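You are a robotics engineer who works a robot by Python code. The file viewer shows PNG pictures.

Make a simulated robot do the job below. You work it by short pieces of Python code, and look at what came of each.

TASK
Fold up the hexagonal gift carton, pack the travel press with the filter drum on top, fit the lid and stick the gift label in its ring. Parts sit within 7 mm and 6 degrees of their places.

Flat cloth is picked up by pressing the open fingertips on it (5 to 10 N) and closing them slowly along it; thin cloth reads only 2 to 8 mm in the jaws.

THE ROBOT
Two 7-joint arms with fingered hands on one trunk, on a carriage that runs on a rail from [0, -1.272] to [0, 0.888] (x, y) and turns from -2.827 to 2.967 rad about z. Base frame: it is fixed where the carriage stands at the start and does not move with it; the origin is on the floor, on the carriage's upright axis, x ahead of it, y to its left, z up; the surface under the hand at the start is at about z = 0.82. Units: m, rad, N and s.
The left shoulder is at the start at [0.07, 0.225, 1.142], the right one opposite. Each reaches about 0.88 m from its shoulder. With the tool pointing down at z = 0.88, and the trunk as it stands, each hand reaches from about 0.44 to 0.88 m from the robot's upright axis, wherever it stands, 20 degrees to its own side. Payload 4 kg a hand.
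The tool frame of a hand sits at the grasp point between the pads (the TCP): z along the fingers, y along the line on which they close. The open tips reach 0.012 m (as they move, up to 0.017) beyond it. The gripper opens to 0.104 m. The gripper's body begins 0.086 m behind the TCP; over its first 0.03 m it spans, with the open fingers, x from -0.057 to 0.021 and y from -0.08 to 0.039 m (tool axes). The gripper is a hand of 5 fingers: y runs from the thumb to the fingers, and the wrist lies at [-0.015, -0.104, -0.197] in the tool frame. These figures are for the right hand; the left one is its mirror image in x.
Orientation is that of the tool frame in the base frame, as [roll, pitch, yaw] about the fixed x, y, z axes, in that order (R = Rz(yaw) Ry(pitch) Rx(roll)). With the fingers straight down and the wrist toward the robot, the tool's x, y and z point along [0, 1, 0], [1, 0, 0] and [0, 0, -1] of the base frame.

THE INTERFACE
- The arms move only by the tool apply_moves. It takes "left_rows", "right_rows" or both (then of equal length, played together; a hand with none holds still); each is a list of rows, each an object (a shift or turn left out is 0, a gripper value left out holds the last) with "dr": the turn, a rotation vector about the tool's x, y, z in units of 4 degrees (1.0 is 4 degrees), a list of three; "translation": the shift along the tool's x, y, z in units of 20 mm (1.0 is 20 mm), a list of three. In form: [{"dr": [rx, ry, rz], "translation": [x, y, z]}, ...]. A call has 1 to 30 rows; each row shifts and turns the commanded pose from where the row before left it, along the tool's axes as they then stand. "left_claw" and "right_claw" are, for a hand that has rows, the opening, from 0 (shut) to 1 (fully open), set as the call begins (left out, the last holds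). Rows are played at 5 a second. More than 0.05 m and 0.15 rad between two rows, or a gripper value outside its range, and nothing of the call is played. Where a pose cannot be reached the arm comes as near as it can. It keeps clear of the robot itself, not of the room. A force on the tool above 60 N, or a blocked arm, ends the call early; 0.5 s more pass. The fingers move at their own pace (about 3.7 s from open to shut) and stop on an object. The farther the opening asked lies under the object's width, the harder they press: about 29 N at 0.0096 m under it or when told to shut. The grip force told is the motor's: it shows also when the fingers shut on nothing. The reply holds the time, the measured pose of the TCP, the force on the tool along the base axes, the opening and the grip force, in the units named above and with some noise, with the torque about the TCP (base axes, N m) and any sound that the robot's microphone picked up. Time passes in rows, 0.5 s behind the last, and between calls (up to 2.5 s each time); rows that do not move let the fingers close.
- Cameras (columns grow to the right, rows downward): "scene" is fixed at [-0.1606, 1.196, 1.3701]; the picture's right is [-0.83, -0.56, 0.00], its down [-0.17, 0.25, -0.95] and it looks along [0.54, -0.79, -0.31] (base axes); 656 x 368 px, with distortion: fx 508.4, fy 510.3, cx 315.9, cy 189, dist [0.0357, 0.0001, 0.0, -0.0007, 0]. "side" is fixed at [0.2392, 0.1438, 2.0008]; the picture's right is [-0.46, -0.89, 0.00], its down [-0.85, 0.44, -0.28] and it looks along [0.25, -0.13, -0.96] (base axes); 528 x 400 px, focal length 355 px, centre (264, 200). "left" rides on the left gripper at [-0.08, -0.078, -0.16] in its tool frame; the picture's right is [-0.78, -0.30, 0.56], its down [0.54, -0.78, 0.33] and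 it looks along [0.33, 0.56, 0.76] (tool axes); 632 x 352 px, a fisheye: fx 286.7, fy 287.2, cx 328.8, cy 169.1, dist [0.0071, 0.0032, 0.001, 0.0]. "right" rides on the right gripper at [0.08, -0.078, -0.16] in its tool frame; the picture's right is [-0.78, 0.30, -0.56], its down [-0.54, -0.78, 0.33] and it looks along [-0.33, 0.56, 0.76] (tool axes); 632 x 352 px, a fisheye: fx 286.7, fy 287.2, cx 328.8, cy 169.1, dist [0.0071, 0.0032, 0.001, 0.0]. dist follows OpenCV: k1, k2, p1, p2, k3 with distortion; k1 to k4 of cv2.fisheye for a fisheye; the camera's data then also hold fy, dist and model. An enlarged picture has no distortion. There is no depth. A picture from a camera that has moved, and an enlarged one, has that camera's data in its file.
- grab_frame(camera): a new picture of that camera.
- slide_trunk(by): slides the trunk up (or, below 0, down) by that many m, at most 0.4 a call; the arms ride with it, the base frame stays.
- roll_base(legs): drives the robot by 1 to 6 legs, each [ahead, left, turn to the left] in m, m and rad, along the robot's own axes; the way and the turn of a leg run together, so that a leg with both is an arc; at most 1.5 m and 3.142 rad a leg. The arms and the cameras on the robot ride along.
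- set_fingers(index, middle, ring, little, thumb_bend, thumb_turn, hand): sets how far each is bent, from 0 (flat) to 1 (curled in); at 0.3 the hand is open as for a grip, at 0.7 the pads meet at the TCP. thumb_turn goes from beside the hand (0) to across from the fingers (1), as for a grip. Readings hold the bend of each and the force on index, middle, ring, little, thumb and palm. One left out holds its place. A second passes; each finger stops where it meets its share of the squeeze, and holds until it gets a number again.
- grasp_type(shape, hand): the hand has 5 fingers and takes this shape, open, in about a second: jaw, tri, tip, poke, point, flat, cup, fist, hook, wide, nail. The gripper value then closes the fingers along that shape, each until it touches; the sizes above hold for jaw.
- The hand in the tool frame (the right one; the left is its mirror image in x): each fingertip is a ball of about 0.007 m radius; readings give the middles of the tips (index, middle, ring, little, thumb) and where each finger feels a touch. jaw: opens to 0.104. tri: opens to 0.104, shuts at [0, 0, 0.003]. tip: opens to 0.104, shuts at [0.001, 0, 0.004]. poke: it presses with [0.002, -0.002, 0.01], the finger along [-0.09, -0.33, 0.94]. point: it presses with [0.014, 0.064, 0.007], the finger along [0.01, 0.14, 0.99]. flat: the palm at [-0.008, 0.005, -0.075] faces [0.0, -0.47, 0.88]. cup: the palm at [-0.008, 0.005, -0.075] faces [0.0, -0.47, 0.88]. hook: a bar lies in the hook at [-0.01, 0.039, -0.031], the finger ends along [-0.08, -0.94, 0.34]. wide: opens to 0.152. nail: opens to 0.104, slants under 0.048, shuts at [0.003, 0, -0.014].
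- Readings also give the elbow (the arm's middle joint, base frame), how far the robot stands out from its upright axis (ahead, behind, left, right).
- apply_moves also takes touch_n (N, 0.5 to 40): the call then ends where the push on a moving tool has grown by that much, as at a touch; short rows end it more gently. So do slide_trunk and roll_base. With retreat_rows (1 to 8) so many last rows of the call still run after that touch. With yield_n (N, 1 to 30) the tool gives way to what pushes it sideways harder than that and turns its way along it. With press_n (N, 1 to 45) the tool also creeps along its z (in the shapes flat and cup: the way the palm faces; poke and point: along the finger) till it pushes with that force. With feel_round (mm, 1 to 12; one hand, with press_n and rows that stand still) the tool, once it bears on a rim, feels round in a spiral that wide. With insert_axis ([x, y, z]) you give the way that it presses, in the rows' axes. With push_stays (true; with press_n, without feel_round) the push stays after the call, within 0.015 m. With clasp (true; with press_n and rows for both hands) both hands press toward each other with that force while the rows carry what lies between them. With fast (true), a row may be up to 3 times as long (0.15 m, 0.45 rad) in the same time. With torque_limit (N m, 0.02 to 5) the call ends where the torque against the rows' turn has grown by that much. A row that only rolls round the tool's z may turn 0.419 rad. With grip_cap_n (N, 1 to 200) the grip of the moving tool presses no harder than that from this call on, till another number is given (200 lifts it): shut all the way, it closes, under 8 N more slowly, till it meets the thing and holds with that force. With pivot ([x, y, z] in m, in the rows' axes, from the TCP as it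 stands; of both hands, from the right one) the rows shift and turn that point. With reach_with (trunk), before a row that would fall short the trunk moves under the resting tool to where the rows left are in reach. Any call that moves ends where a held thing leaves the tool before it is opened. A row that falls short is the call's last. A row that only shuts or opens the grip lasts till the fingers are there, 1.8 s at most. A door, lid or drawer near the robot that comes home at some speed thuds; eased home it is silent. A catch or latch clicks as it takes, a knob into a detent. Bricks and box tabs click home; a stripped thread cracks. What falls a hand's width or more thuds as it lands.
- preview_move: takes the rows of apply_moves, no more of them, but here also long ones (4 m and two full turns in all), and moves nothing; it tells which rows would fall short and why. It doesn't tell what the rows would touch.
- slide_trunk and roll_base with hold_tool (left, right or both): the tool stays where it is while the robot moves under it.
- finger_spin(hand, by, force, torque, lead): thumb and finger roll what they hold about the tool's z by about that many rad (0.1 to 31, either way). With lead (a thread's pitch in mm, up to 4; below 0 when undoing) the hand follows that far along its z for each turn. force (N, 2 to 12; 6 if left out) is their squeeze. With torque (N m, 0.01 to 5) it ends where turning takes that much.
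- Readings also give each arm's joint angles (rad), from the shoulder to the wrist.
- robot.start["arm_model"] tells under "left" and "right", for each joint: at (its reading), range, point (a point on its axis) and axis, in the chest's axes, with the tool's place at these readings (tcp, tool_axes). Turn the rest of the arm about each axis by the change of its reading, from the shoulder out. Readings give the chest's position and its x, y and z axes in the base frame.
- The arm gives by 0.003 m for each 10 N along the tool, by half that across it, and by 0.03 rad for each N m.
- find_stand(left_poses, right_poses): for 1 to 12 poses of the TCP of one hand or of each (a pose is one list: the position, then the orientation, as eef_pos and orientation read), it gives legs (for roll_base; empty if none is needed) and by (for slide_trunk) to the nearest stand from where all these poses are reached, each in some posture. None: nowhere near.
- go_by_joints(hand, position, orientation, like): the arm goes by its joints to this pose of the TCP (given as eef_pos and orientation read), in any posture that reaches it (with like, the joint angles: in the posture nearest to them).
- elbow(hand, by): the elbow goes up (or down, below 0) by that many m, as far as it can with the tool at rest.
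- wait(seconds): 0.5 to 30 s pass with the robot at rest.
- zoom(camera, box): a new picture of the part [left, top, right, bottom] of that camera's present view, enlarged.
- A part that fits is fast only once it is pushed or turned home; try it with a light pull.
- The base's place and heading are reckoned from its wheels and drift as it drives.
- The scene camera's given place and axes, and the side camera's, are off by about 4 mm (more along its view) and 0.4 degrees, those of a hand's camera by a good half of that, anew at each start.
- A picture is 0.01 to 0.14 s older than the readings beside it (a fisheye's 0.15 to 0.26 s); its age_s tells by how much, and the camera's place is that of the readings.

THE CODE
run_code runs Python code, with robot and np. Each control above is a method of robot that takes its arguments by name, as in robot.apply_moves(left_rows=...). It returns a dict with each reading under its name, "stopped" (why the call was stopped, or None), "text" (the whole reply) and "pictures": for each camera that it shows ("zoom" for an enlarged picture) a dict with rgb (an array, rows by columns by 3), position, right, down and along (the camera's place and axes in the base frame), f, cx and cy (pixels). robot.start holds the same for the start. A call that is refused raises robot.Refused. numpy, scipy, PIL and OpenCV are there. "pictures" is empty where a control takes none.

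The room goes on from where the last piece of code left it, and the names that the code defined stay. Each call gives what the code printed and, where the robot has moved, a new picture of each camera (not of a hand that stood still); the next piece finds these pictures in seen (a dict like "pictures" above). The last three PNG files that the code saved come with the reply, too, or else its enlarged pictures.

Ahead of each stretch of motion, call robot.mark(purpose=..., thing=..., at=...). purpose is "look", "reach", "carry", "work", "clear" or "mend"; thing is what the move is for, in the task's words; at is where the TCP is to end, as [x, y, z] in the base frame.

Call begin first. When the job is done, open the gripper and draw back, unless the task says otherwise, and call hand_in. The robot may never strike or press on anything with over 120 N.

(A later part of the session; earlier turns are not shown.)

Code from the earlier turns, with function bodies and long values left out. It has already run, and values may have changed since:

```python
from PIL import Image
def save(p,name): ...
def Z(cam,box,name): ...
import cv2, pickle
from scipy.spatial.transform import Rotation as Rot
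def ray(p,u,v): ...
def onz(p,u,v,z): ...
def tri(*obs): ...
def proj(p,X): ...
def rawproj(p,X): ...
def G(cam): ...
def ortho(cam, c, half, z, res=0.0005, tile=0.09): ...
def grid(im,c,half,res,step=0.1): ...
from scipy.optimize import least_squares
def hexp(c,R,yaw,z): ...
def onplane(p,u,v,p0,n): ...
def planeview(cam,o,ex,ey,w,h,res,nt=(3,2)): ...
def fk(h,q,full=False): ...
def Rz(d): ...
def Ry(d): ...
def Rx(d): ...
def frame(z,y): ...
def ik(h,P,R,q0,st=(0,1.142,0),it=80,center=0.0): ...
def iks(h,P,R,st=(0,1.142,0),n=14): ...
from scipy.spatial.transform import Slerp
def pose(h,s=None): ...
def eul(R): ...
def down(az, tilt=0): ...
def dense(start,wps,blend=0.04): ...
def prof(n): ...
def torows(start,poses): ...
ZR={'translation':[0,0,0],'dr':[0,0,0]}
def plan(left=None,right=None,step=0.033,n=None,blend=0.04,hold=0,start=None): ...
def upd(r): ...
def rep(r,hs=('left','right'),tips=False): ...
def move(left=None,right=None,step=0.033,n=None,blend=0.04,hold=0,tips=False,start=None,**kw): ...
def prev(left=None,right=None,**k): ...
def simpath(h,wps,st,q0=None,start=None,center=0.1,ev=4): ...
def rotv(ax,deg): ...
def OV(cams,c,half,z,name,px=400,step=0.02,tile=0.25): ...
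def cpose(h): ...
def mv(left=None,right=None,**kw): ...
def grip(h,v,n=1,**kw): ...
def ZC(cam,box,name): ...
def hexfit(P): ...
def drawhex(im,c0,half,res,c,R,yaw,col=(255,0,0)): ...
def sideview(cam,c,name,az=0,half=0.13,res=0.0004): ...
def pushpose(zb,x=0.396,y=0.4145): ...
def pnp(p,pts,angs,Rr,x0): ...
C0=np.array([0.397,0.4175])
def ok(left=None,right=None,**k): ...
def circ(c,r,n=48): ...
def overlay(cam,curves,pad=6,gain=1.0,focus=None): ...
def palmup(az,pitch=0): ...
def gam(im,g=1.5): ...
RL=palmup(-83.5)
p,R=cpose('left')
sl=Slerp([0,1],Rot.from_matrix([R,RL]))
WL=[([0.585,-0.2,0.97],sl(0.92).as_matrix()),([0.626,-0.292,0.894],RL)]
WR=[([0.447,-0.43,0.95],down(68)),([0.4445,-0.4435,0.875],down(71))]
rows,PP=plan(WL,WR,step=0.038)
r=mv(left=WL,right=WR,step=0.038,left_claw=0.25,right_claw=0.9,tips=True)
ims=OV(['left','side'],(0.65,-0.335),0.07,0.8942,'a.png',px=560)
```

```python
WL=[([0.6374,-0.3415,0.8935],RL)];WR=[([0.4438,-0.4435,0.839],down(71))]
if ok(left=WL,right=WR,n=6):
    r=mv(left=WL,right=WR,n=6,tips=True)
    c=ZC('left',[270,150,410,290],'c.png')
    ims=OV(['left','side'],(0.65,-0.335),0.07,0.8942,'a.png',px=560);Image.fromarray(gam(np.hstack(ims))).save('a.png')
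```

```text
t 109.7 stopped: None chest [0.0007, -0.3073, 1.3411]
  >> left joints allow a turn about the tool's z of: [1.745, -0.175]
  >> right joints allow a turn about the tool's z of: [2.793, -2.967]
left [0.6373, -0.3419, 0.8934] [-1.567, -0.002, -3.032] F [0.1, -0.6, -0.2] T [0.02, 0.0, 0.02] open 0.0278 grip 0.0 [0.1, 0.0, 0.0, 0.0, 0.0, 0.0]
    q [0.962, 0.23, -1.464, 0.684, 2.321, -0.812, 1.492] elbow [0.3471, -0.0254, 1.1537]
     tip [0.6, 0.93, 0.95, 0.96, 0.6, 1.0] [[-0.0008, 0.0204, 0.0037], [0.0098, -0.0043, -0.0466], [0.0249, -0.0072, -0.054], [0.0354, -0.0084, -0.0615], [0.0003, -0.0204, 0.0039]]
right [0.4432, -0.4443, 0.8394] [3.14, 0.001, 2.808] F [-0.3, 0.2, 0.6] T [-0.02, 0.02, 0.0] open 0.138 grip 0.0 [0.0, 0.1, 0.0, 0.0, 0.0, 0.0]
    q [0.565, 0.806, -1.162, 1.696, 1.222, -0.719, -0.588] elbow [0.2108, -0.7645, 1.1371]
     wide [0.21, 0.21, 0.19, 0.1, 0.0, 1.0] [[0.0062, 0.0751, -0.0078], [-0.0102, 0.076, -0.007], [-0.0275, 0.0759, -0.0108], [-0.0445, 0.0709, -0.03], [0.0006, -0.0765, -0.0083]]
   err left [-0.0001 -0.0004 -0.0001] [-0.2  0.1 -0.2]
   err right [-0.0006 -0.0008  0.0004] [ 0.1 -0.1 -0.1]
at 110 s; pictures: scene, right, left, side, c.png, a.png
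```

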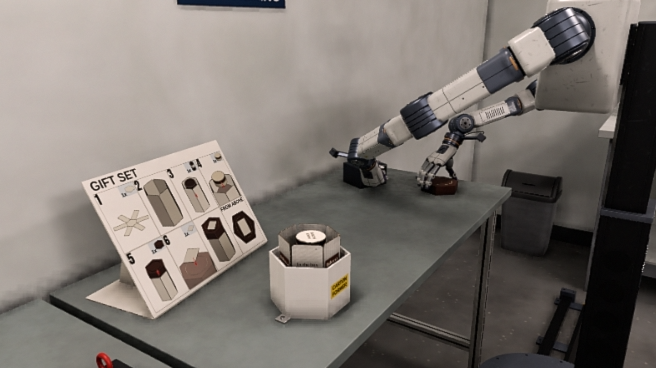

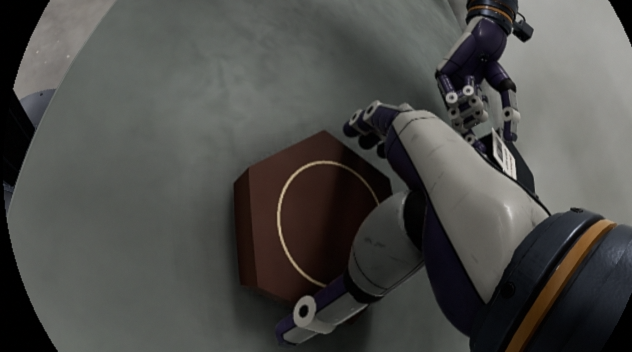

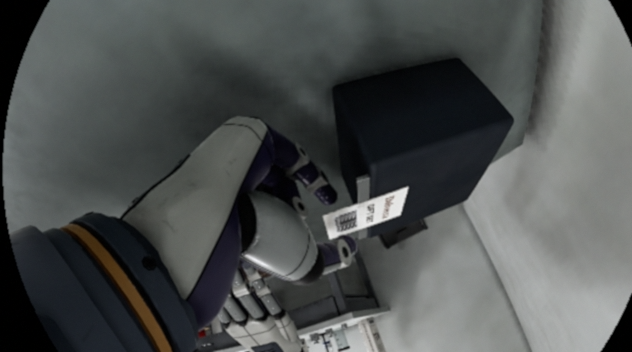

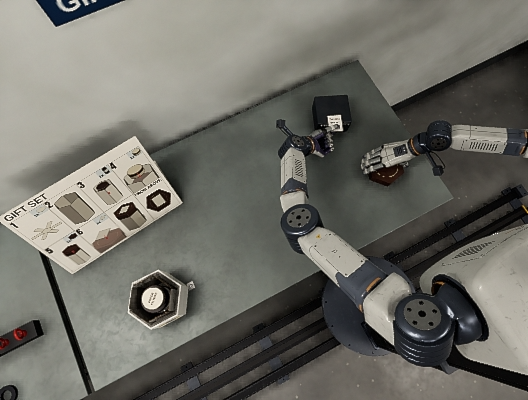

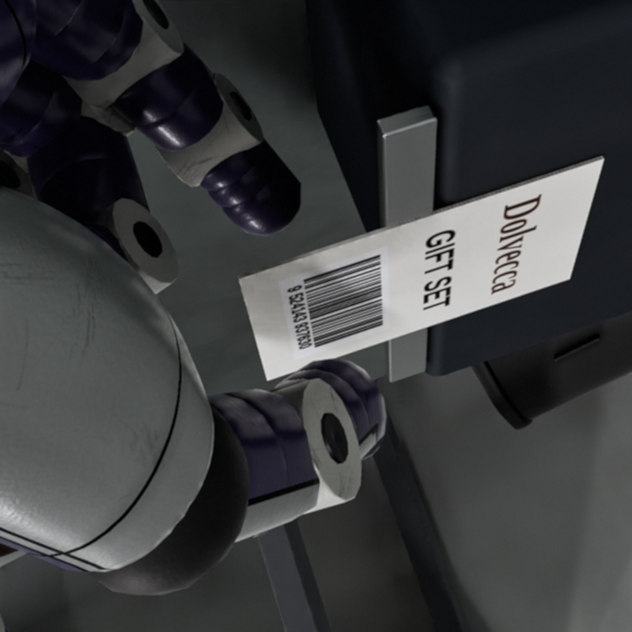

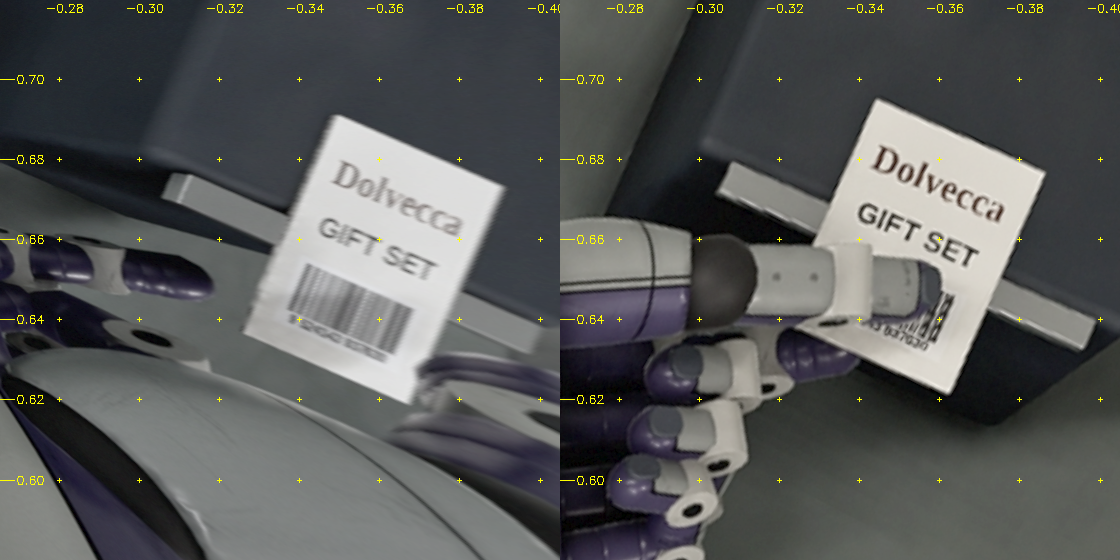

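```python
r=upd(robot.apply_moves(left_rows=[ZR],right_rows=[ZR],left_claw=0.0,right_claw=0.0,grip_cap_n=15));rep(r,tips=True)
c=ZC('left',[270,150,410,290],'c.png');b=ZC('right',[220,90,420,345],'b.png')
```

```text
t 111.8 stopped: None chest [0.0003, -0.3073, 1.3411]
  >> left_mean force: [0.21, -0.36, -0.13]
  >> left_touch: [[-0.0004, -0.0013, 0.0026], -, -, -, [-0.0009, -0.0009, 0.0033]]
  >> right_mean force: [-0.22, -0.68, 2.22]
  >> right_touch: [[0.0067, 0.0571, -0.0105], [-0.0107, 0.0574, 0.0033], [-0.0267, 0.0573, -0.0033], -, [0.0012, -0.0583, -0.0092]]
  >> left joints allow a turn about the tool's z of: [1.745, -0.175]
  >> right joints allow a turn about the tool's z of: [2.793, -2.967]
left [0.6373, -0.3421, 0.8938] [-1.568, -0.001, -3.03] F [1.2, -1.0, 0.0] T [0.02, 0.01, -0.01] open 0.0 grip 14.7 [13.1, 0.0, 0.1, 0.0, 12.8, 0.0]
    q [0.962, 0.23, -1.466, 0.686, 2.32, -0.81, 1.494] elbow [0.3455, -0.0247, 1.1534]
     tip [0.71, 0.98, 0.99, 1.0, 0.71, 1.0] [[-0.0018, 0.0028, 0.0031], [0.0084, -0.0043, -0.0539], [0.0242, -0.007, -0.0627], [0.0366, -0.0072, -0.067], [0.0005, -0.0061, 0.0019]]
right [0.4428, -0.4458, 0.8408] [-3.134, -0.003, 2.807] F [0.1, -1.9, 5.1] T [-0.27, 0.2, -0.03] open 0.1099 grip 14.9 [11.8, 6.5, 4.1, 0.0, 24.6, 0.1]
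    q [0.571, 0.806, -1.162, 1.7, 1.216, -0.731, -0.579] elbow [0.2098, -0.7636, 1.1357]
     wide [0.27, 0.29, 0.29, 0.34, 0.38, 0.97] [[0.0058, 0.064, 0.0009], [-0.0111, 0.0618, 0.0033], [-0.0267, 0.0608, -0.0007], [-0.0433, 0.0547, -0.0186], [0.001, -0.0639, -0.0017]]
at 112 s; pictures: scene, right, left, side, c.png, b.png
```

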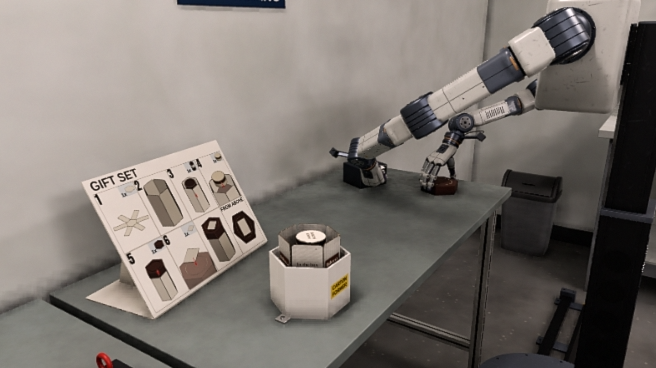

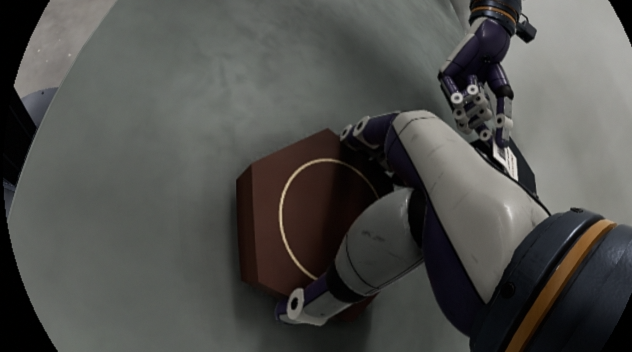

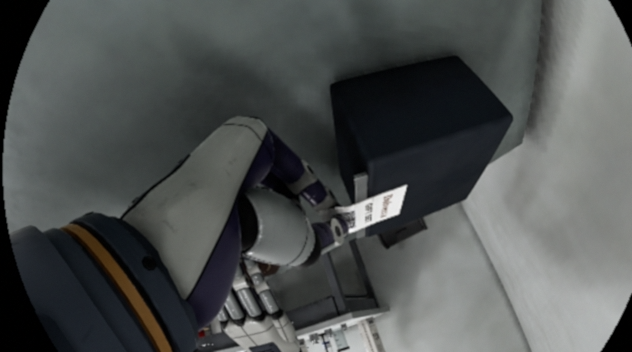

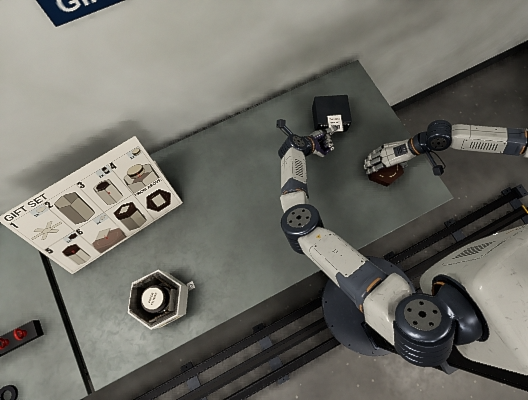

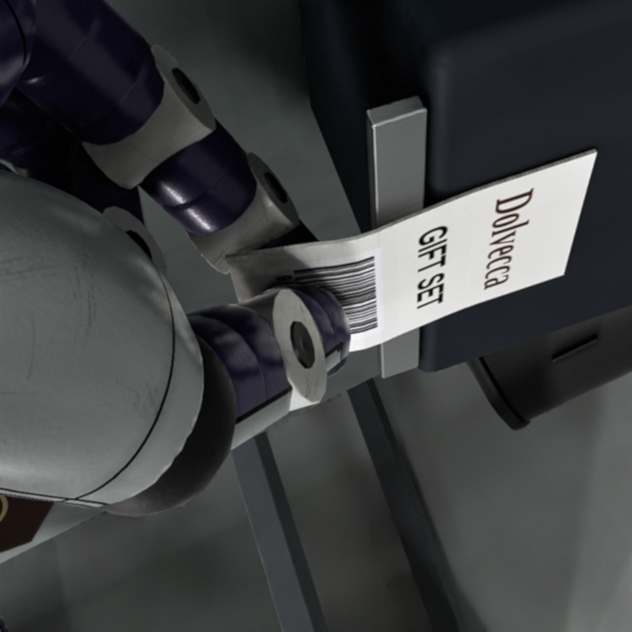

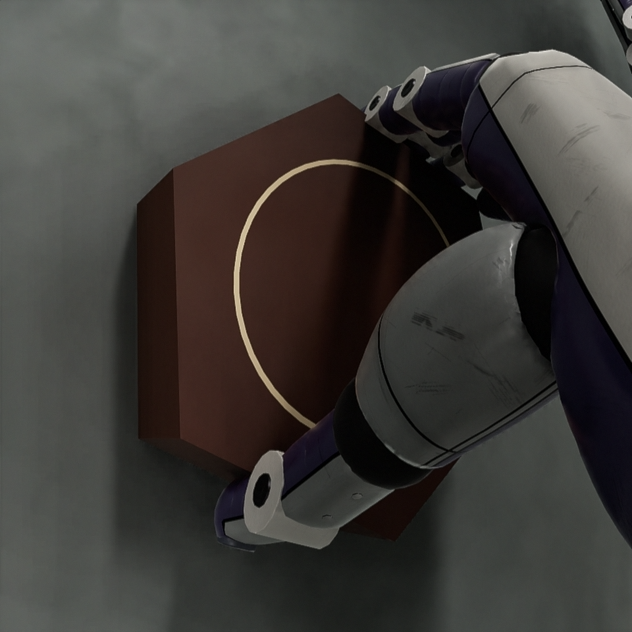

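```python
robot.mark(purpose='carry',thing='lid and gift label',at=[0.393,0.42,0.96])
pl,Rl=cpose('left');pr,Rr=cpose('right')
r=mv(left=[(pl+[-0.002,0.001,0.035],RL)],right=[(pr+[0,0,0.04],down(71))],n=9,tips=True)
c=ZC('left',[270,130,430,290],'c.png');b=ZC('right',[220,90,420,345],'b.png');a=ZC('right',[440,70,550,200],'a.png')
```

```text
t 114.4 stopped: None chest [0.0009, -0.3071, 1.3411]
  >> left_touch: [[-0.0006, -0.0017, 0.0028], -, -, -, [0.0007, -0.0013, 0.0038]]
  >> right_touch: [[0.0063, 0.0561, -0.0091], [-0.0111, 0.0575, 0.0022], [-0.0277, 0.0564, -0.0019], -, [0.0004, -0.0591, -0.0078]]
  >> left joints allow a turn about the tool's z of: [1.92, -0.349]
  >> right joints allow a turn about the tool's z of: [2.618, -2.967]
left [0.6353, -0.3418, 0.9286] [-1.567, -0.002, -3.022] F [-0.1, -1.0, 0.5] T [0.04, -0.01, 0.02] open 0.0 grip 14.7 [12.9, 0.0, 0.1, 0.0, 13.0, 0.0]
    q [1.012, 0.323, -1.499, 0.883, 2.272, -0.75, 1.641] elbow [0.3493, 0.0056, 1.17]
     tip [0.71, 1.0, 1.0, 1.0, 0.71, 1.0] [[-0.0018, 0.0028, 0.0031], [0.0086, -0.0024, -0.0588], [0.0247, -0.0032, -0.0651], [0.0367, -0.0064, -0.0711], [0.0005, -0.0061, 0.0019]]
right [0.4439, -0.4435, 0.8788] [3.129, -0.002, 2.815] F [0.1, 0.9, -0.4] T [0.01, 0.0, -0.02] open 0.1082 grip 15.3 [13.0, 6.0, 4.6, 0.2, 23.7, 0.1]
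    q [0.599, 0.855, -1.134, 1.799, 1.234, -0.777, -0.534] elbow [0.2105, -0.7767, 1.1506]
     wide [0.28, 0.29, 0.29, 0.34, 0.37, 0.97] [[0.0058, 0.0644, 0.0018], [-0.0111, 0.0618, 0.0033], [-0.0267, 0.0608, -0.0007], [-0.0433, 0.0547, -0.0186], [0.0, -0.0645, -0.0004]]
   err left [-0.0002 -0.001  -0.0005] [-0.2  0.1  0.4]
   err right [ 0.0006  0.0004 -0.0006] [ 0.7 -0.1  0.3]
at 114 s; pictures: scene, right, left, side, c.png, b.png, a.png
```

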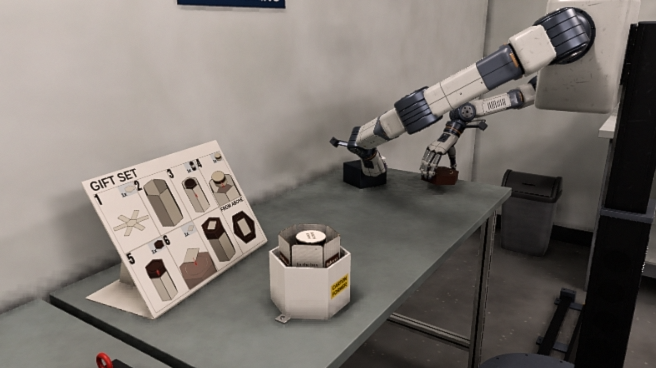

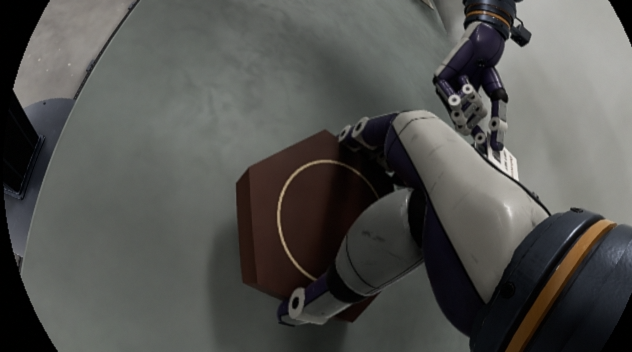

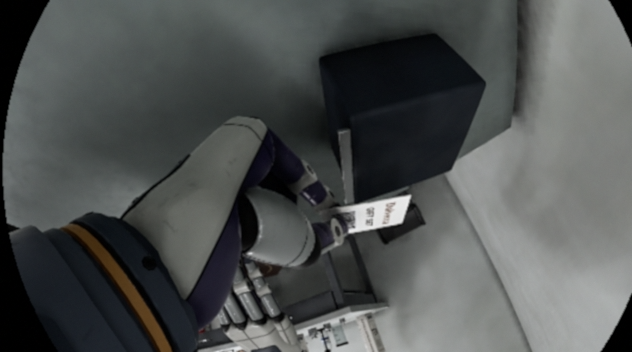

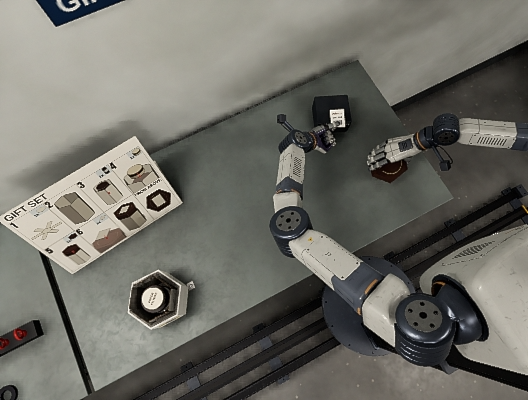

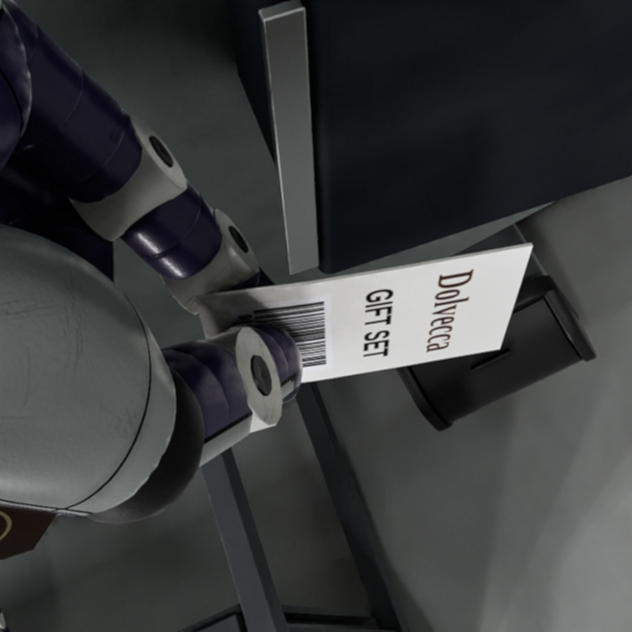

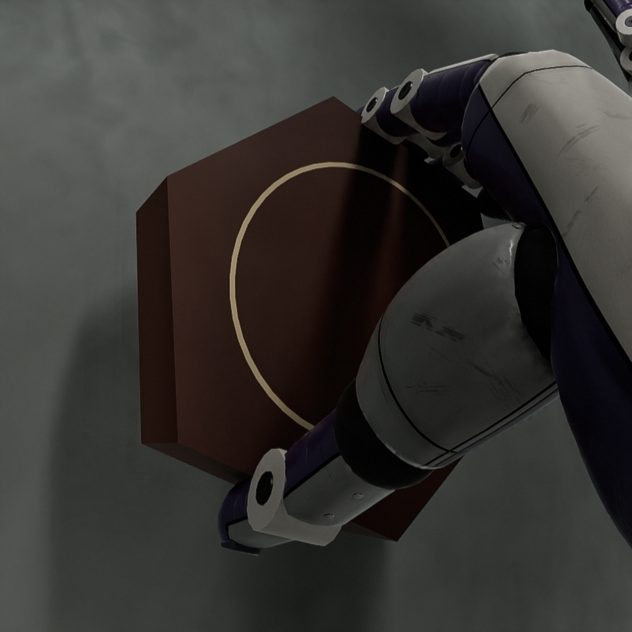

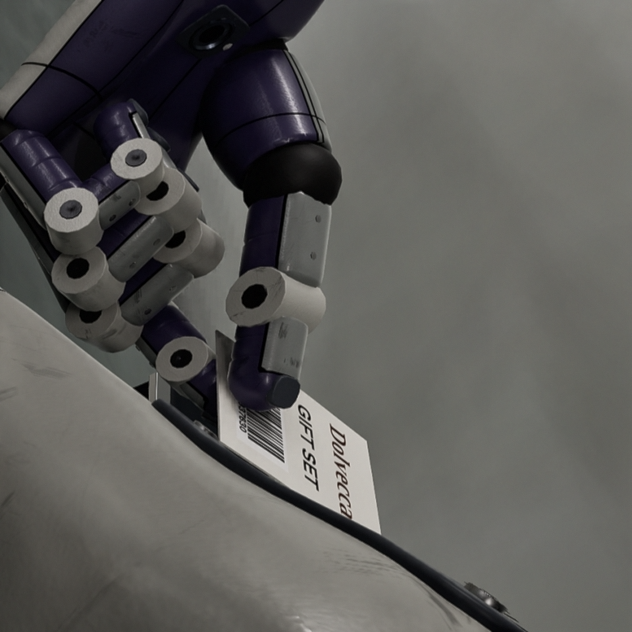

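```python
WL=[([0.57,-0.17,1.03],palmup(-82)),([0.30,-0.075,1.06],palmup(-78))]
WR=[([0.43,-0.40,0.97],down(68)),([0.393,-0.225,1.025],down(60))]
q=simpath('left',WL,(-0.307,1.342,0),ev=4)
if ok(left=WL,right=WR):
    r=mv(left=WL,right=WR,blend=0.08)
    r=upd(robot.roll_base(legs=[[0,0.63,0]]));rep(r,tips=True);print(r['robot x, y, heading'])
```

```text
[ 0.64 -0.34  0.93] [ 0.97  0.31 -1.4   0.88  2.17 -0.78  1.67] e0.000 m0.69 [0.34 0.   1.16]
[ 0.6  -0.25  0.99] [ 0.88  0.65 -1.2   1.29  1.97 -0.87  1.86] e0.000 m0.89 [0.29 0.11 1.17]
[ 0.55 -0.16  1.03] [ 0.74  0.93 -1.02  1.59  1.97 -0.94  1.91] e0.000 m0.89 [0.22 0.18 1.19]
[ 0.44 -0.12  1.04] [ 0.45  1.26 -0.89  1.96  2.05 -0.77  1.88] e0.000 m0.55 [0.13 0.24 1.24]
[ 0.33 -0.08  1.06] [ 0.19  1.68 -0.95  2.22  2.54 -0.5   1.34] e0.000 m0.29 [0.08 0.26 1.36]
[ 0.3  -0.07  1.06] [ 0.31  1.76 -1.16  2.26  2.68 -0.48  1.16] e0.000 m0.19 [0.06 0.26 1.39]
t 118.7 stopped: None chest [0.0008, -0.3072, 1.3413]
  >> left_touch: [[-0.0011, -0.001, 0.0038], -, -, -, [-0.0018, -0.0009, 0.0018]]
  >> right_touch: [[0.0074, 0.0556, -0.01], [-0.0111, 0.0562, 0.0039], [-0.0271, 0.0558, -0.0019], -, [0.0011, -0.0597, -0.0085]]
  >> left joints allow a turn about the tool's z of: [0.698, -1.92]
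  >> right joints allow a turn about the tool's z of: [1.047, -3.491]
left [0.3011, -0.0752, 1.0584] [-1.574, 0.005, -2.94] F [1.0, 0.2, -0.1] T [-0.01, -0.01, -0.04] open 0.0 grip 15.2 [12.7, 0.1, 0.0, 0.0, 13.1, 0.0]
    q [0.831, 1.745, -1.614, 2.262, 2.477, -0.543, 1.337] elbow [0.038, 0.2594, 1.3642]
right [0.392, -0.2234, 1.0232] [-3.137, 0.001, 2.622] F [0.0, 0.3, -0.1] T [0.0, -0.01, -0.01] open 0.1072 grip 14.3 [11.4, 6.4, 6.4, 0.1, 23.8, 0.1]
    q [0.782, 0.309, -1.187, 2.061, 0.66, -1.363, 0.396] elbow [0.3055, -0.6197, 1.1118]
   err left [ 0.0011 -0.0002 -0.0016] [ 0.2 -0.2 -0.4]
   err right [-0.001   0.0016 -0.0018] [-0.3  0.1  0.2]
t 122.7 stopped: None chest [-0.0013, 0.3174, 1.3404]
  >> left_touch: [[-0.0009, -0.0001, 0.0026], -, -, -, [-0.0009, -0.001, 0.0013]]
  >> right_touch: [[0.007, 0.0565, -0.0091], [-0.0098, 0.0567, 0.0046], [-0.0269, 0.0558, -0.0017], -, [0.0022, -0.058, -0.0074]]
left [0.3035, 0.5478, 1.0588] [-1.575, 0.006, -2.95] F [0.1, 0.6, -1.5] T [-0.02, 0.02, -0.01] open 0.0004 grip 15.3 [13.4, 0.0, 0.1, 0.0, 13.8, 0.0]
    q [0.831, 1.745, -1.614, 2.262, 2.477, -0.543, 1.337] elbow [0.0451, 0.8786, 1.3664]
     tip [0.71, 1.0, 1.0, 1.0, 0.69, 1.0] [[-0.0018, 0.0028, 0.0031], [0.0086, -0.0024, -0.0588], [0.0247, -0.0032, -0.0651], [0.0367, -0.0064, -0.0711], [0.0005, -0.0061, 0.0019]]
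right [0.3933, 0.3986, 1.0228] [-3.137, 0.002, 2.608] F [0.1, -0.7, 0.7] T [0.01, 0.02, -0.01] open 0.1075 grip 14.9 [12.8, 6.7, 6.1, 0.0, 25.3, 0.1]
    q [0.782, 0.309, -1.187, 2.061, 0.66, -1.363, 0.396] elbow [0.3041, 0.0049, 1.1103]
     wide [0.27, 0.29, 0.29, 0.34, 0.35, 0.96] [[0.0076, 0.0643, 0.0006], [-0.0105, 0.0616, 0.0033], [-0.0265, 0.0615, -0.0001], [-0.0433, 0.0547, -0.0186], [0.0024, -0.0654, -0.0018]]
[-0.0022, 0.3193, -0.01]
at 123 s; pictures: scene, right, left, side
```

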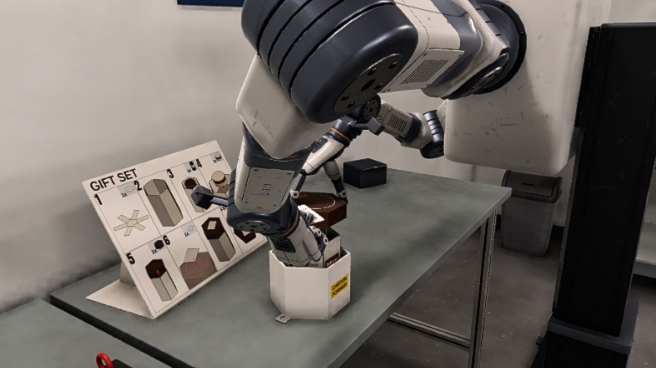

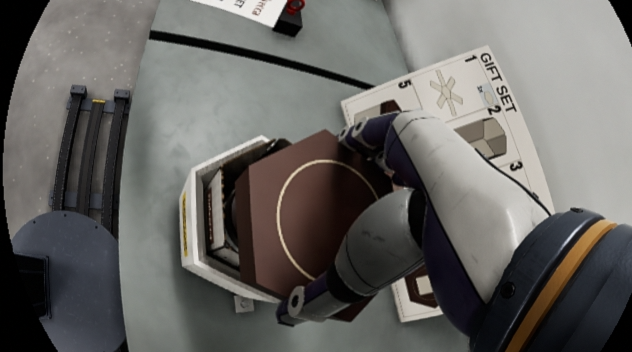

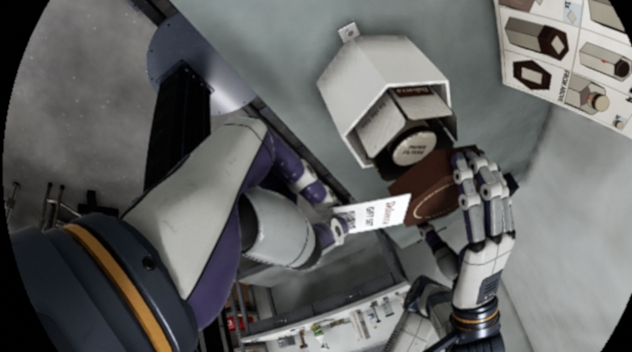

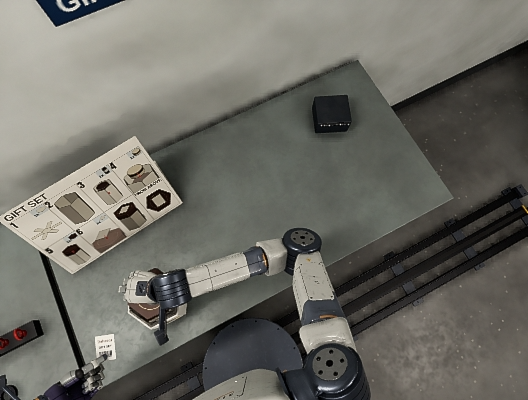

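```python
def ZG(cam,box,name=None,g=1.6,sc=1):
    p=ZC(cam,box,'t.jpg')
    if name:
        im=gam(np.asarray(p['rgb']),g)
        if sc!=1: im=cv2.resize(im,None,fx=sc,fy=sc,interpolation=cv2.INTER_CUBIC)
        Image.fromarray(im).save(name)
    if sc!=1: p=dict(p);p['f']*=sc;p['cx']*=sc;p['cy']*=sc;p['rgb']=cv2.resize(np.asarray(p['rgb']).astype(np.uint8),None,fx=sc,fy=sc,interpolation=cv2.INTER_CUBIC)
    return p
VL=ZG('left',[330,55,490,230],'a.png',sc=2);VR=ZG('right',[175,120,390,330],'b.png',sc=2);VS=ZG('side',[118,264,190,332],'c.png',sc=2)
```

```text
at 123 s; pictures: a.png, b.png, c.png
```

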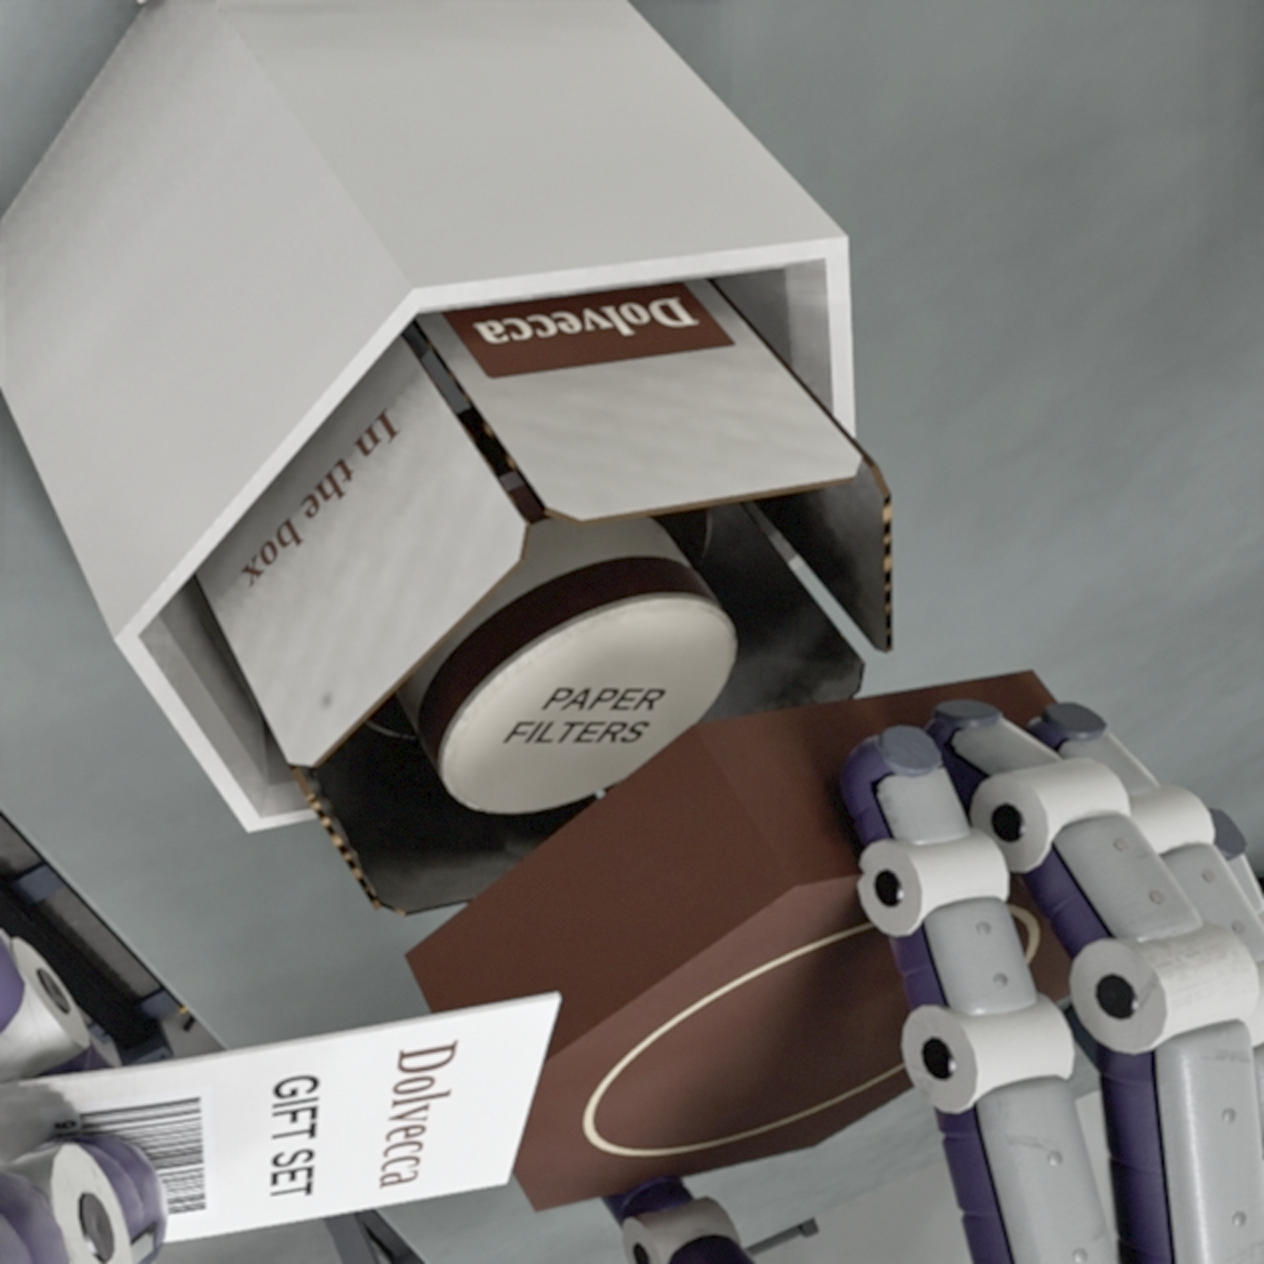

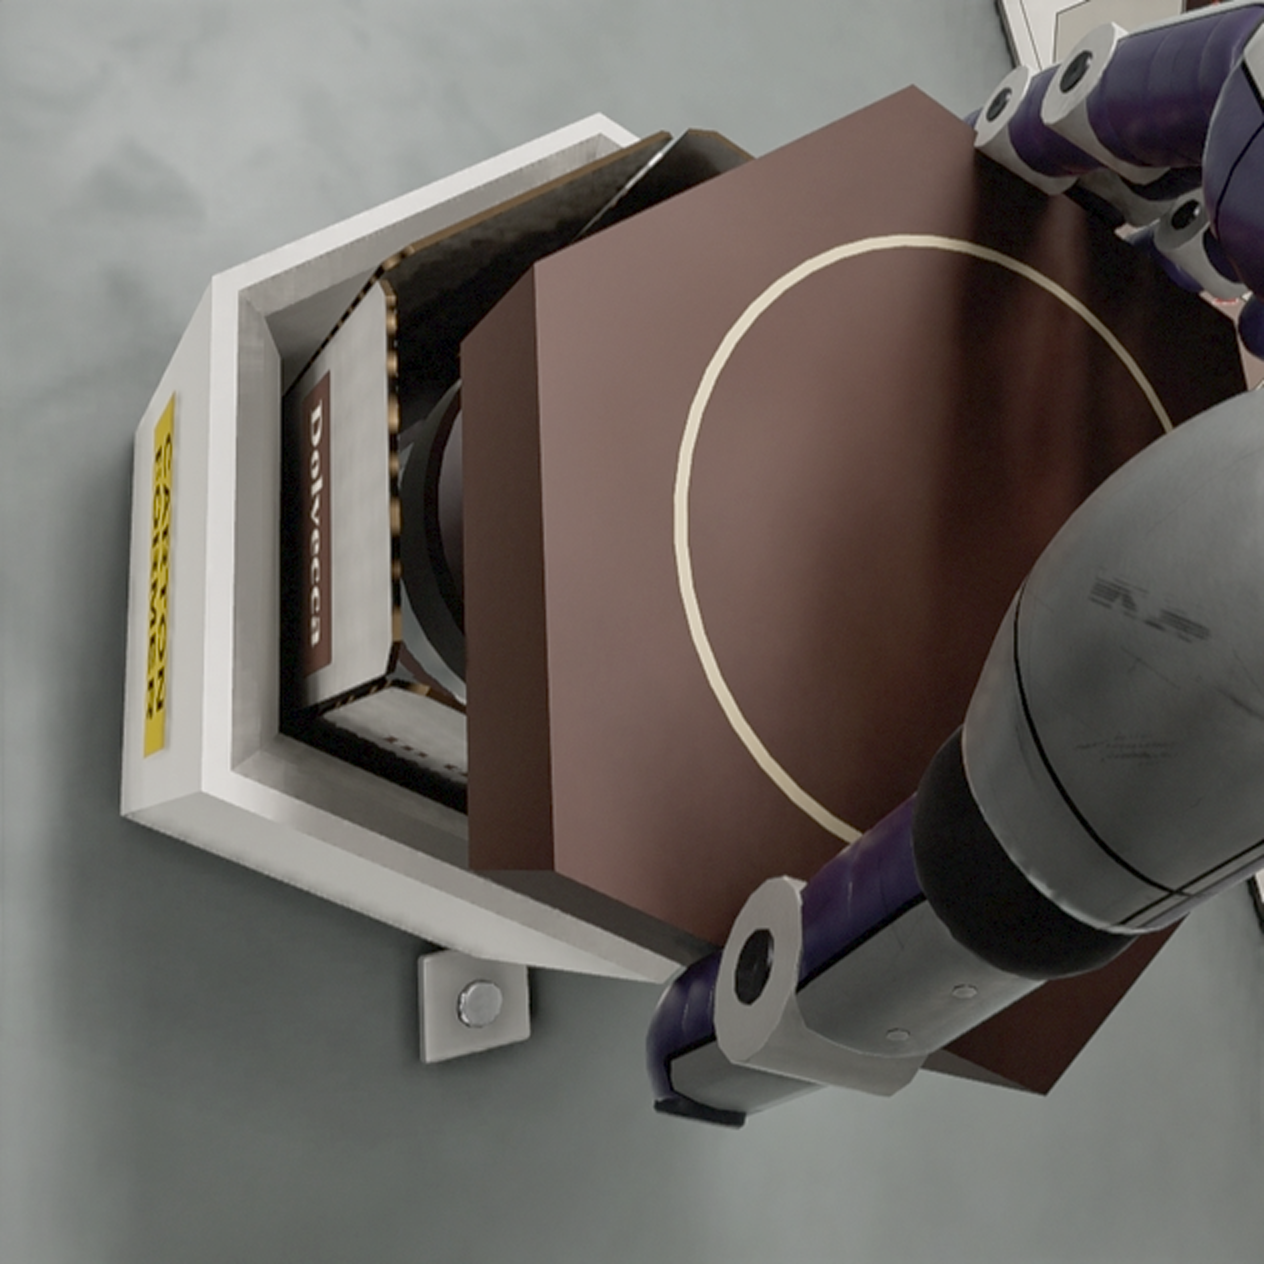

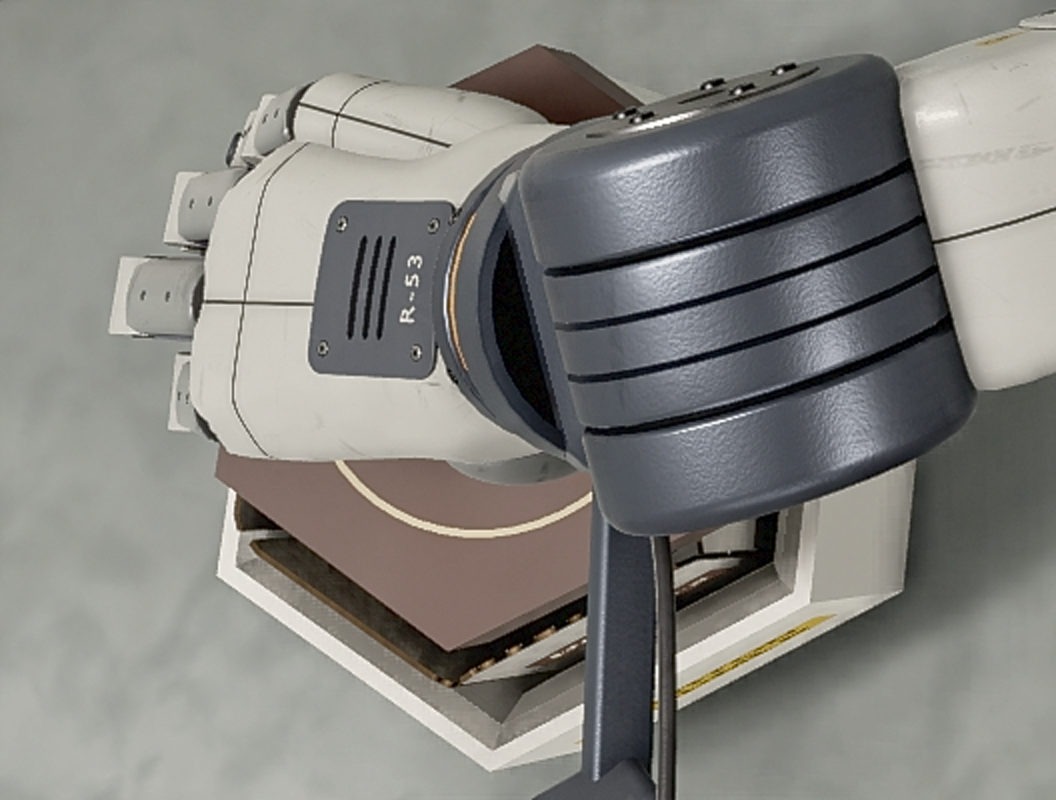

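```python
def adj(p,v,piv):
    q=dict(p);Rr=Rot.from_rotvec(v[3:]).as_matrix();q['position']=np.array(p['position'])+v[:3]
    for k in ('right','down','along'): q[k]=Rr@np.array(p[k])
    return q
def bundle(views,lid0,fixed=None):
    # x: lid 6, R,H, formerR, formerZ, ztop, halfw, 6 radial, mouth shift 2, cams
    x0=np.r_[lid0,0,0,0,0.0665,0.033,0.0838,0.93,0.9705,0.026,[0.0547]*6,0,0,np.zeros(6*len(views))]
    def pt(x,k):
        a=np.radians(k[1]);u=np.array([np.cos(a),np.sin(a),0])
        if k[0]=='F': return np.r_[C0,x[9]]+x[8]*Rz(-0.1)@u
        if k[0]=='FB': return np.r_[C0,0.82]+x[8]*Rz(-0.1)@u
        if k[0]=='LB': return x[:3]+Rot.from_rotvec(x[3:6]).apply(x[6]*u)
        if k[0]=='LT': return x[:3]+Rot.from_rotvec(x[3:6]).apply(x[6]*u+[0,0,x[7]])
        t=np.array([-u[1],u[0],0])
        return np.r_[C0,x[10]]+u*x[12+k[1]//60]+t*(k[2]*x[11]+t[:2]@x[18:20])
    def f(x):
        r=[]
        for i,(p,obs,sp,sr) in enumerate(views):
            v=x[20+6*i:26+6*i];q=adj(p,v,0)
            r+=list((proj(q,np.array([pt(x,k) for k in obs]))-np.array(list(obs.values()))).ravel()/1.5)
            r+=list(v[:3]/sp)+list(v[3:]/sr)
        r+=list((x[6:12]-x0[6:12])/np.array([0.0006,0.002,0.0004,0.001,0.002,0.002]))+list((x[12:20]-x0[12:20])/0.002)
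        return np.array(r)
    s=least_squares(f,x0,x_scale=0.001,loss='soft_l1');x=s.x
    sd=np.sqrt(np.diag(np.linalg.inv(s.jac.T@s.jac)))
    print('lid bottom centre',x[:3],'+-',sd[:3],'rot',np.degrees(x[3:6]).round(2),'R,H',x[6:8],'former',x[8:10],'ztop',x[10:12])
    print('radial',x[12:18],'shift',x[18:20],'rms',np.sqrt(np.mean(s.fun**2)).round(2),'max',np.abs(s.fun).max().round(1));print(x[20:].reshape(-1,6))
    return x
oL={('F',30):(848,236),('F',90):(411,290),('F',150):(116,639),('F',210):(249,832),('LB',30):(1032,670),('LB',90):(698,721),('LB',150):(406,957),('LT',90):(793,886),('LT',210):(538,1212),('LT',270):(815,1146),
('W',60,1):(583,519),('W',60,-1):(854,479),('W',120,-1):(521,560),('W',120,1):(314,766),('W',0,1):(887,493),('W',0,-1):(889,650),('W',180,1):(378,907)}
oR={('F',90):(601,113),('F',150):(212,276),('F',210):(201,792),('FB',210):(121,814),('LT',90):(912,84),('LT',150):(535,264),('LT',210):(554,870),('LT',270):(1046,1094),('LB',150):(461,342),('LB',210):(468,870),
('W',120,-1):(668,134),('W',120,1):(410,249),('W',180,-1):(391,296),('W',180,1):(397,641),('W',60,1):(714,131)}
oS={('F',90):(217,575),('F',150):(491,770),('F',210):(809,601),('LT',330):(539,44),('LT',90):(215,477),('LT',150):(447,651),('W',120,-1):(252,547),('W',120,1):(446,683)}
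x=bundle([(VL,oL,0.004,0.008),(VR,oR,0.004,0.008),(VS,oS,0.0005,0.0005)],[0.397,0.397,1.003])
print(cpose('right')[0])
```

```text
lid bottom centre [0.401  0.3935 1.0017] +- [0.0002 0.0003 0.0009] rot [-0.13 -1.61 -1.13] R,H [0.0659 0.0315] former [0.0838 0.9301] ztop [0.9707 0.0261]
radial [0.0556 0.0564 0.055  0.0538 0.0547 0.0547] shift [-0.0009  0.0003] rms 1.37 max 9.5
[[ 0.004   0.0032  0.0013 -0.0068  0.0024 -0.0009]
 [ 0.0055 -0.0016 -0.004  -0.0047 -0.0021 -0.0029]
 [-0.0001 -0.0002 -0.     -0.0002  0.0002  0.0001]]
[0.3927 0.3971 1.0232]
at 123 s; pictures: scene, side
```

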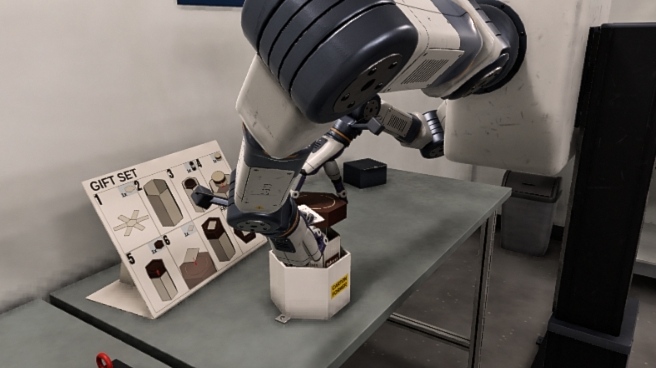

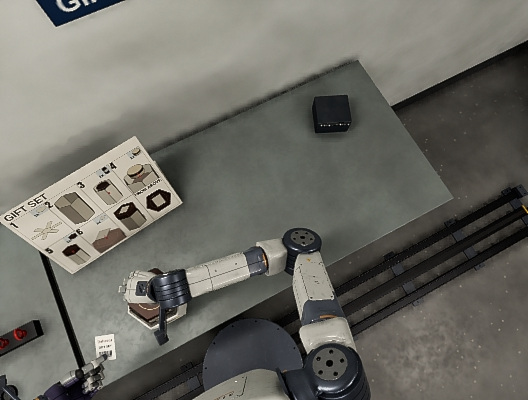

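```python
oL2={k:v for k,v in oL.items() if k not in (('W',180,1),('W',0,1),('W',0,-1))}
x=bundle([(VL,oL2,0.004,0.008),(VR,oR,0.004,0.008),(VS,oS,0.0005,0.0005)],[0.397,0.397,1.003])
oR2={k:v for k,v in oR.items() if k!=('FB',210)}
x2=bundle([(VL,oL,0.004,0.008),(VR,oR2,0.004,0.008),(VS,oS,0.0005,0.0005)],[0.397,0.397,1.003])
x3=bundle([(VL,oL,0.004,0.008),(VR,oR,0.004,0.008)],[0.397,0.397,1.003])
x4=bundle([(VL,oL,0.004,0.008),(VS,oS,0.0005,0.0005)],[0.397,0.397,1.003])
```

```text
lid bottom centre [0.401  0.3935 1.0017] +- [0.0002 0.0003 0.0009] rot [-0.07 -1.62 -1.12] R,H [0.0659 0.0315] former [0.0839 0.9301] ztop [0.9707 0.0261]
radial [0.0547 0.0563 0.055  0.0538 0.0547 0.0547] shift [-0.0009  0.0002] rms 1.39 max 9.5
[[ 0.004   0.003   0.0018 -0.0053  0.0022 -0.001 ]
 [ 0.0055 -0.0017 -0.004  -0.0044 -0.0022 -0.003 ]
 [-0.0001 -0.0002 -0.     -0.0002  0.0002  0.0001]]
lid bottom centre [0.401  0.3936 1.0019] +- [0.0002 0.0003 0.0009] rot [-0.16 -1.65 -1.11] R,H [0.0659 0.0315] former [0.0838 0.9302] ztop [0.9708 0.0261]
radial [0.0556 0.0564 0.055  0.0538 0.0547 0.0547] shift [-0.0009  0.0003] rms 1.38 max 9.5
[[ 0.0039  0.0033  0.0013 -0.0072  0.002  -0.0007]
 [ 0.0052 -0.0014 -0.0039 -0.0058 -0.0037 -0.0028]
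 [-0.0001 -0.0002 -0.     -0.0001  0.0002  0.0001]]
lid bottom centre [0.4013 0.3932 1.0015] +- [0.0002 0.0004 0.0009] rot [-0.02 -1.57 -1.06] R,H [0.0659 0.0316] former [0.0839 0.93  ] ztop [0.9705 0.026 ]
radial [0.0558 0.0564 0.0548 0.0537 0.0547 0.0547] shift [-0.0008  0.0001] rms 0.84 max 3.1
[[ 0.0041  0.0031  0.0017 -0.0056  0.0031 -0.0004]
 [ 0.0059 -0.0025 -0.004  -0.0019 -0.0005 -0.002 ]]
lid bottom centre [0.4008 0.3939 1.002 ] +- [0.0002 0.0004 0.0009] rot [ 0.02 -1.57 -1.38] R,H [0.0658 0.0315] former [0.0838 0.9302] ztop [0.97   0.0262]
radial [0.0561 0.0554 0.0541 0.0543 0.0547 0.0547] shift [-0.0005 -0.0014] rms 1.41 max 6.2
[[ 0.0042  0.0033  0.0016 -0.0061  0.0014 -0.0022]
 [-0.0001 -0.0001 -0.     -0.0001  0.0002  0.0001]]
at 123 s; pictures: none, as the robot has not moved
```

```python
CMD={'right':cpose('right')}
def setlid(c,rv):
    global LIDT
    p,R=CMD['right'];LIDT=(R.T@(np.array(c)-p),R.T@Rot.from_rotvec(np.radians(rv)).as_matrix())
setlid([0.4011,0.3935,1.0017],[-0.05,-1.6,-1.1])
M0=C0+[0.001,0.0005]
def lidpose(dx,z,al,dy=0):
    R=Ry(al)@Rz(-0.1)@LIDT[1].T;return (np.array([M0[0]+dx,M0[1]+dy,z])-R@LIDT[0],R)
def mc(left=None,right=None,**kw):
    W={h:w for h,w in (('left',left),('right',right)) if w is not None}
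    r=move(left,right,start={h:CMD[h] for h in W},**kw)
    for h in W: CMD[h]=cpose(h) if (r['stopped'] or 'press_n' in kw) else (np.array(W[h][-1][0],float),W[h][-1][1])
    return r
robot.mark(purpose='carry',thing='lid',at=lidpose(0,0.941,0)[0].tolist())
r=mc(right=[lidpose(0.0035,0.992,5),lidpose(0.0035,0.981,6)],n=6,blend=0.008)
VL=ZG('left',[330,55,490,230],'a.png',sc=2);VR=ZG('right',[175,110,400,335],'b.png',sc=2);VS=ZG('side',[118,264,190,332],'c.png',sc=2)
```

```text
t 124.2 stopped: None chest [-0.0004, 0.317, 1.3406]
  >> left_touch: [[-0.001, -0.0007, 0.0033], -, -, -, [-0.0002, -0.0011, 0.0019]]
  >> right_touch: [[0.0072, 0.0571, -0.0087], [-0.0101, 0.0569, 0.0049], [-0.0266, 0.0556, -0.0023], -, [0.0018, -0.0577, -0.0074]]
  >> right joints allow a turn about the tool's z of: [1.222, -3.316]
right [0.3967, 0.423, 1.002] [-3.073, -0.109, 2.626] F [-0.7, -0.3, -0.2] T [-0.01, -0.01, -0.06] open 0.1072 grip 14.9 [12.7, 6.8, 6.1, 0.1, 25.3, 0.0]
    q [0.784, 0.232, -1.178, 1.901, 0.775, -1.333, 0.346] elbow [0.3082, 0.0292, 1.1075]
   err right [ 0.0007  0.0016 -0.0014] [-0.1 -0.3  0.2]
at 124 s; pictures: scene, right, left, side, a.png, b.png, c.png
```

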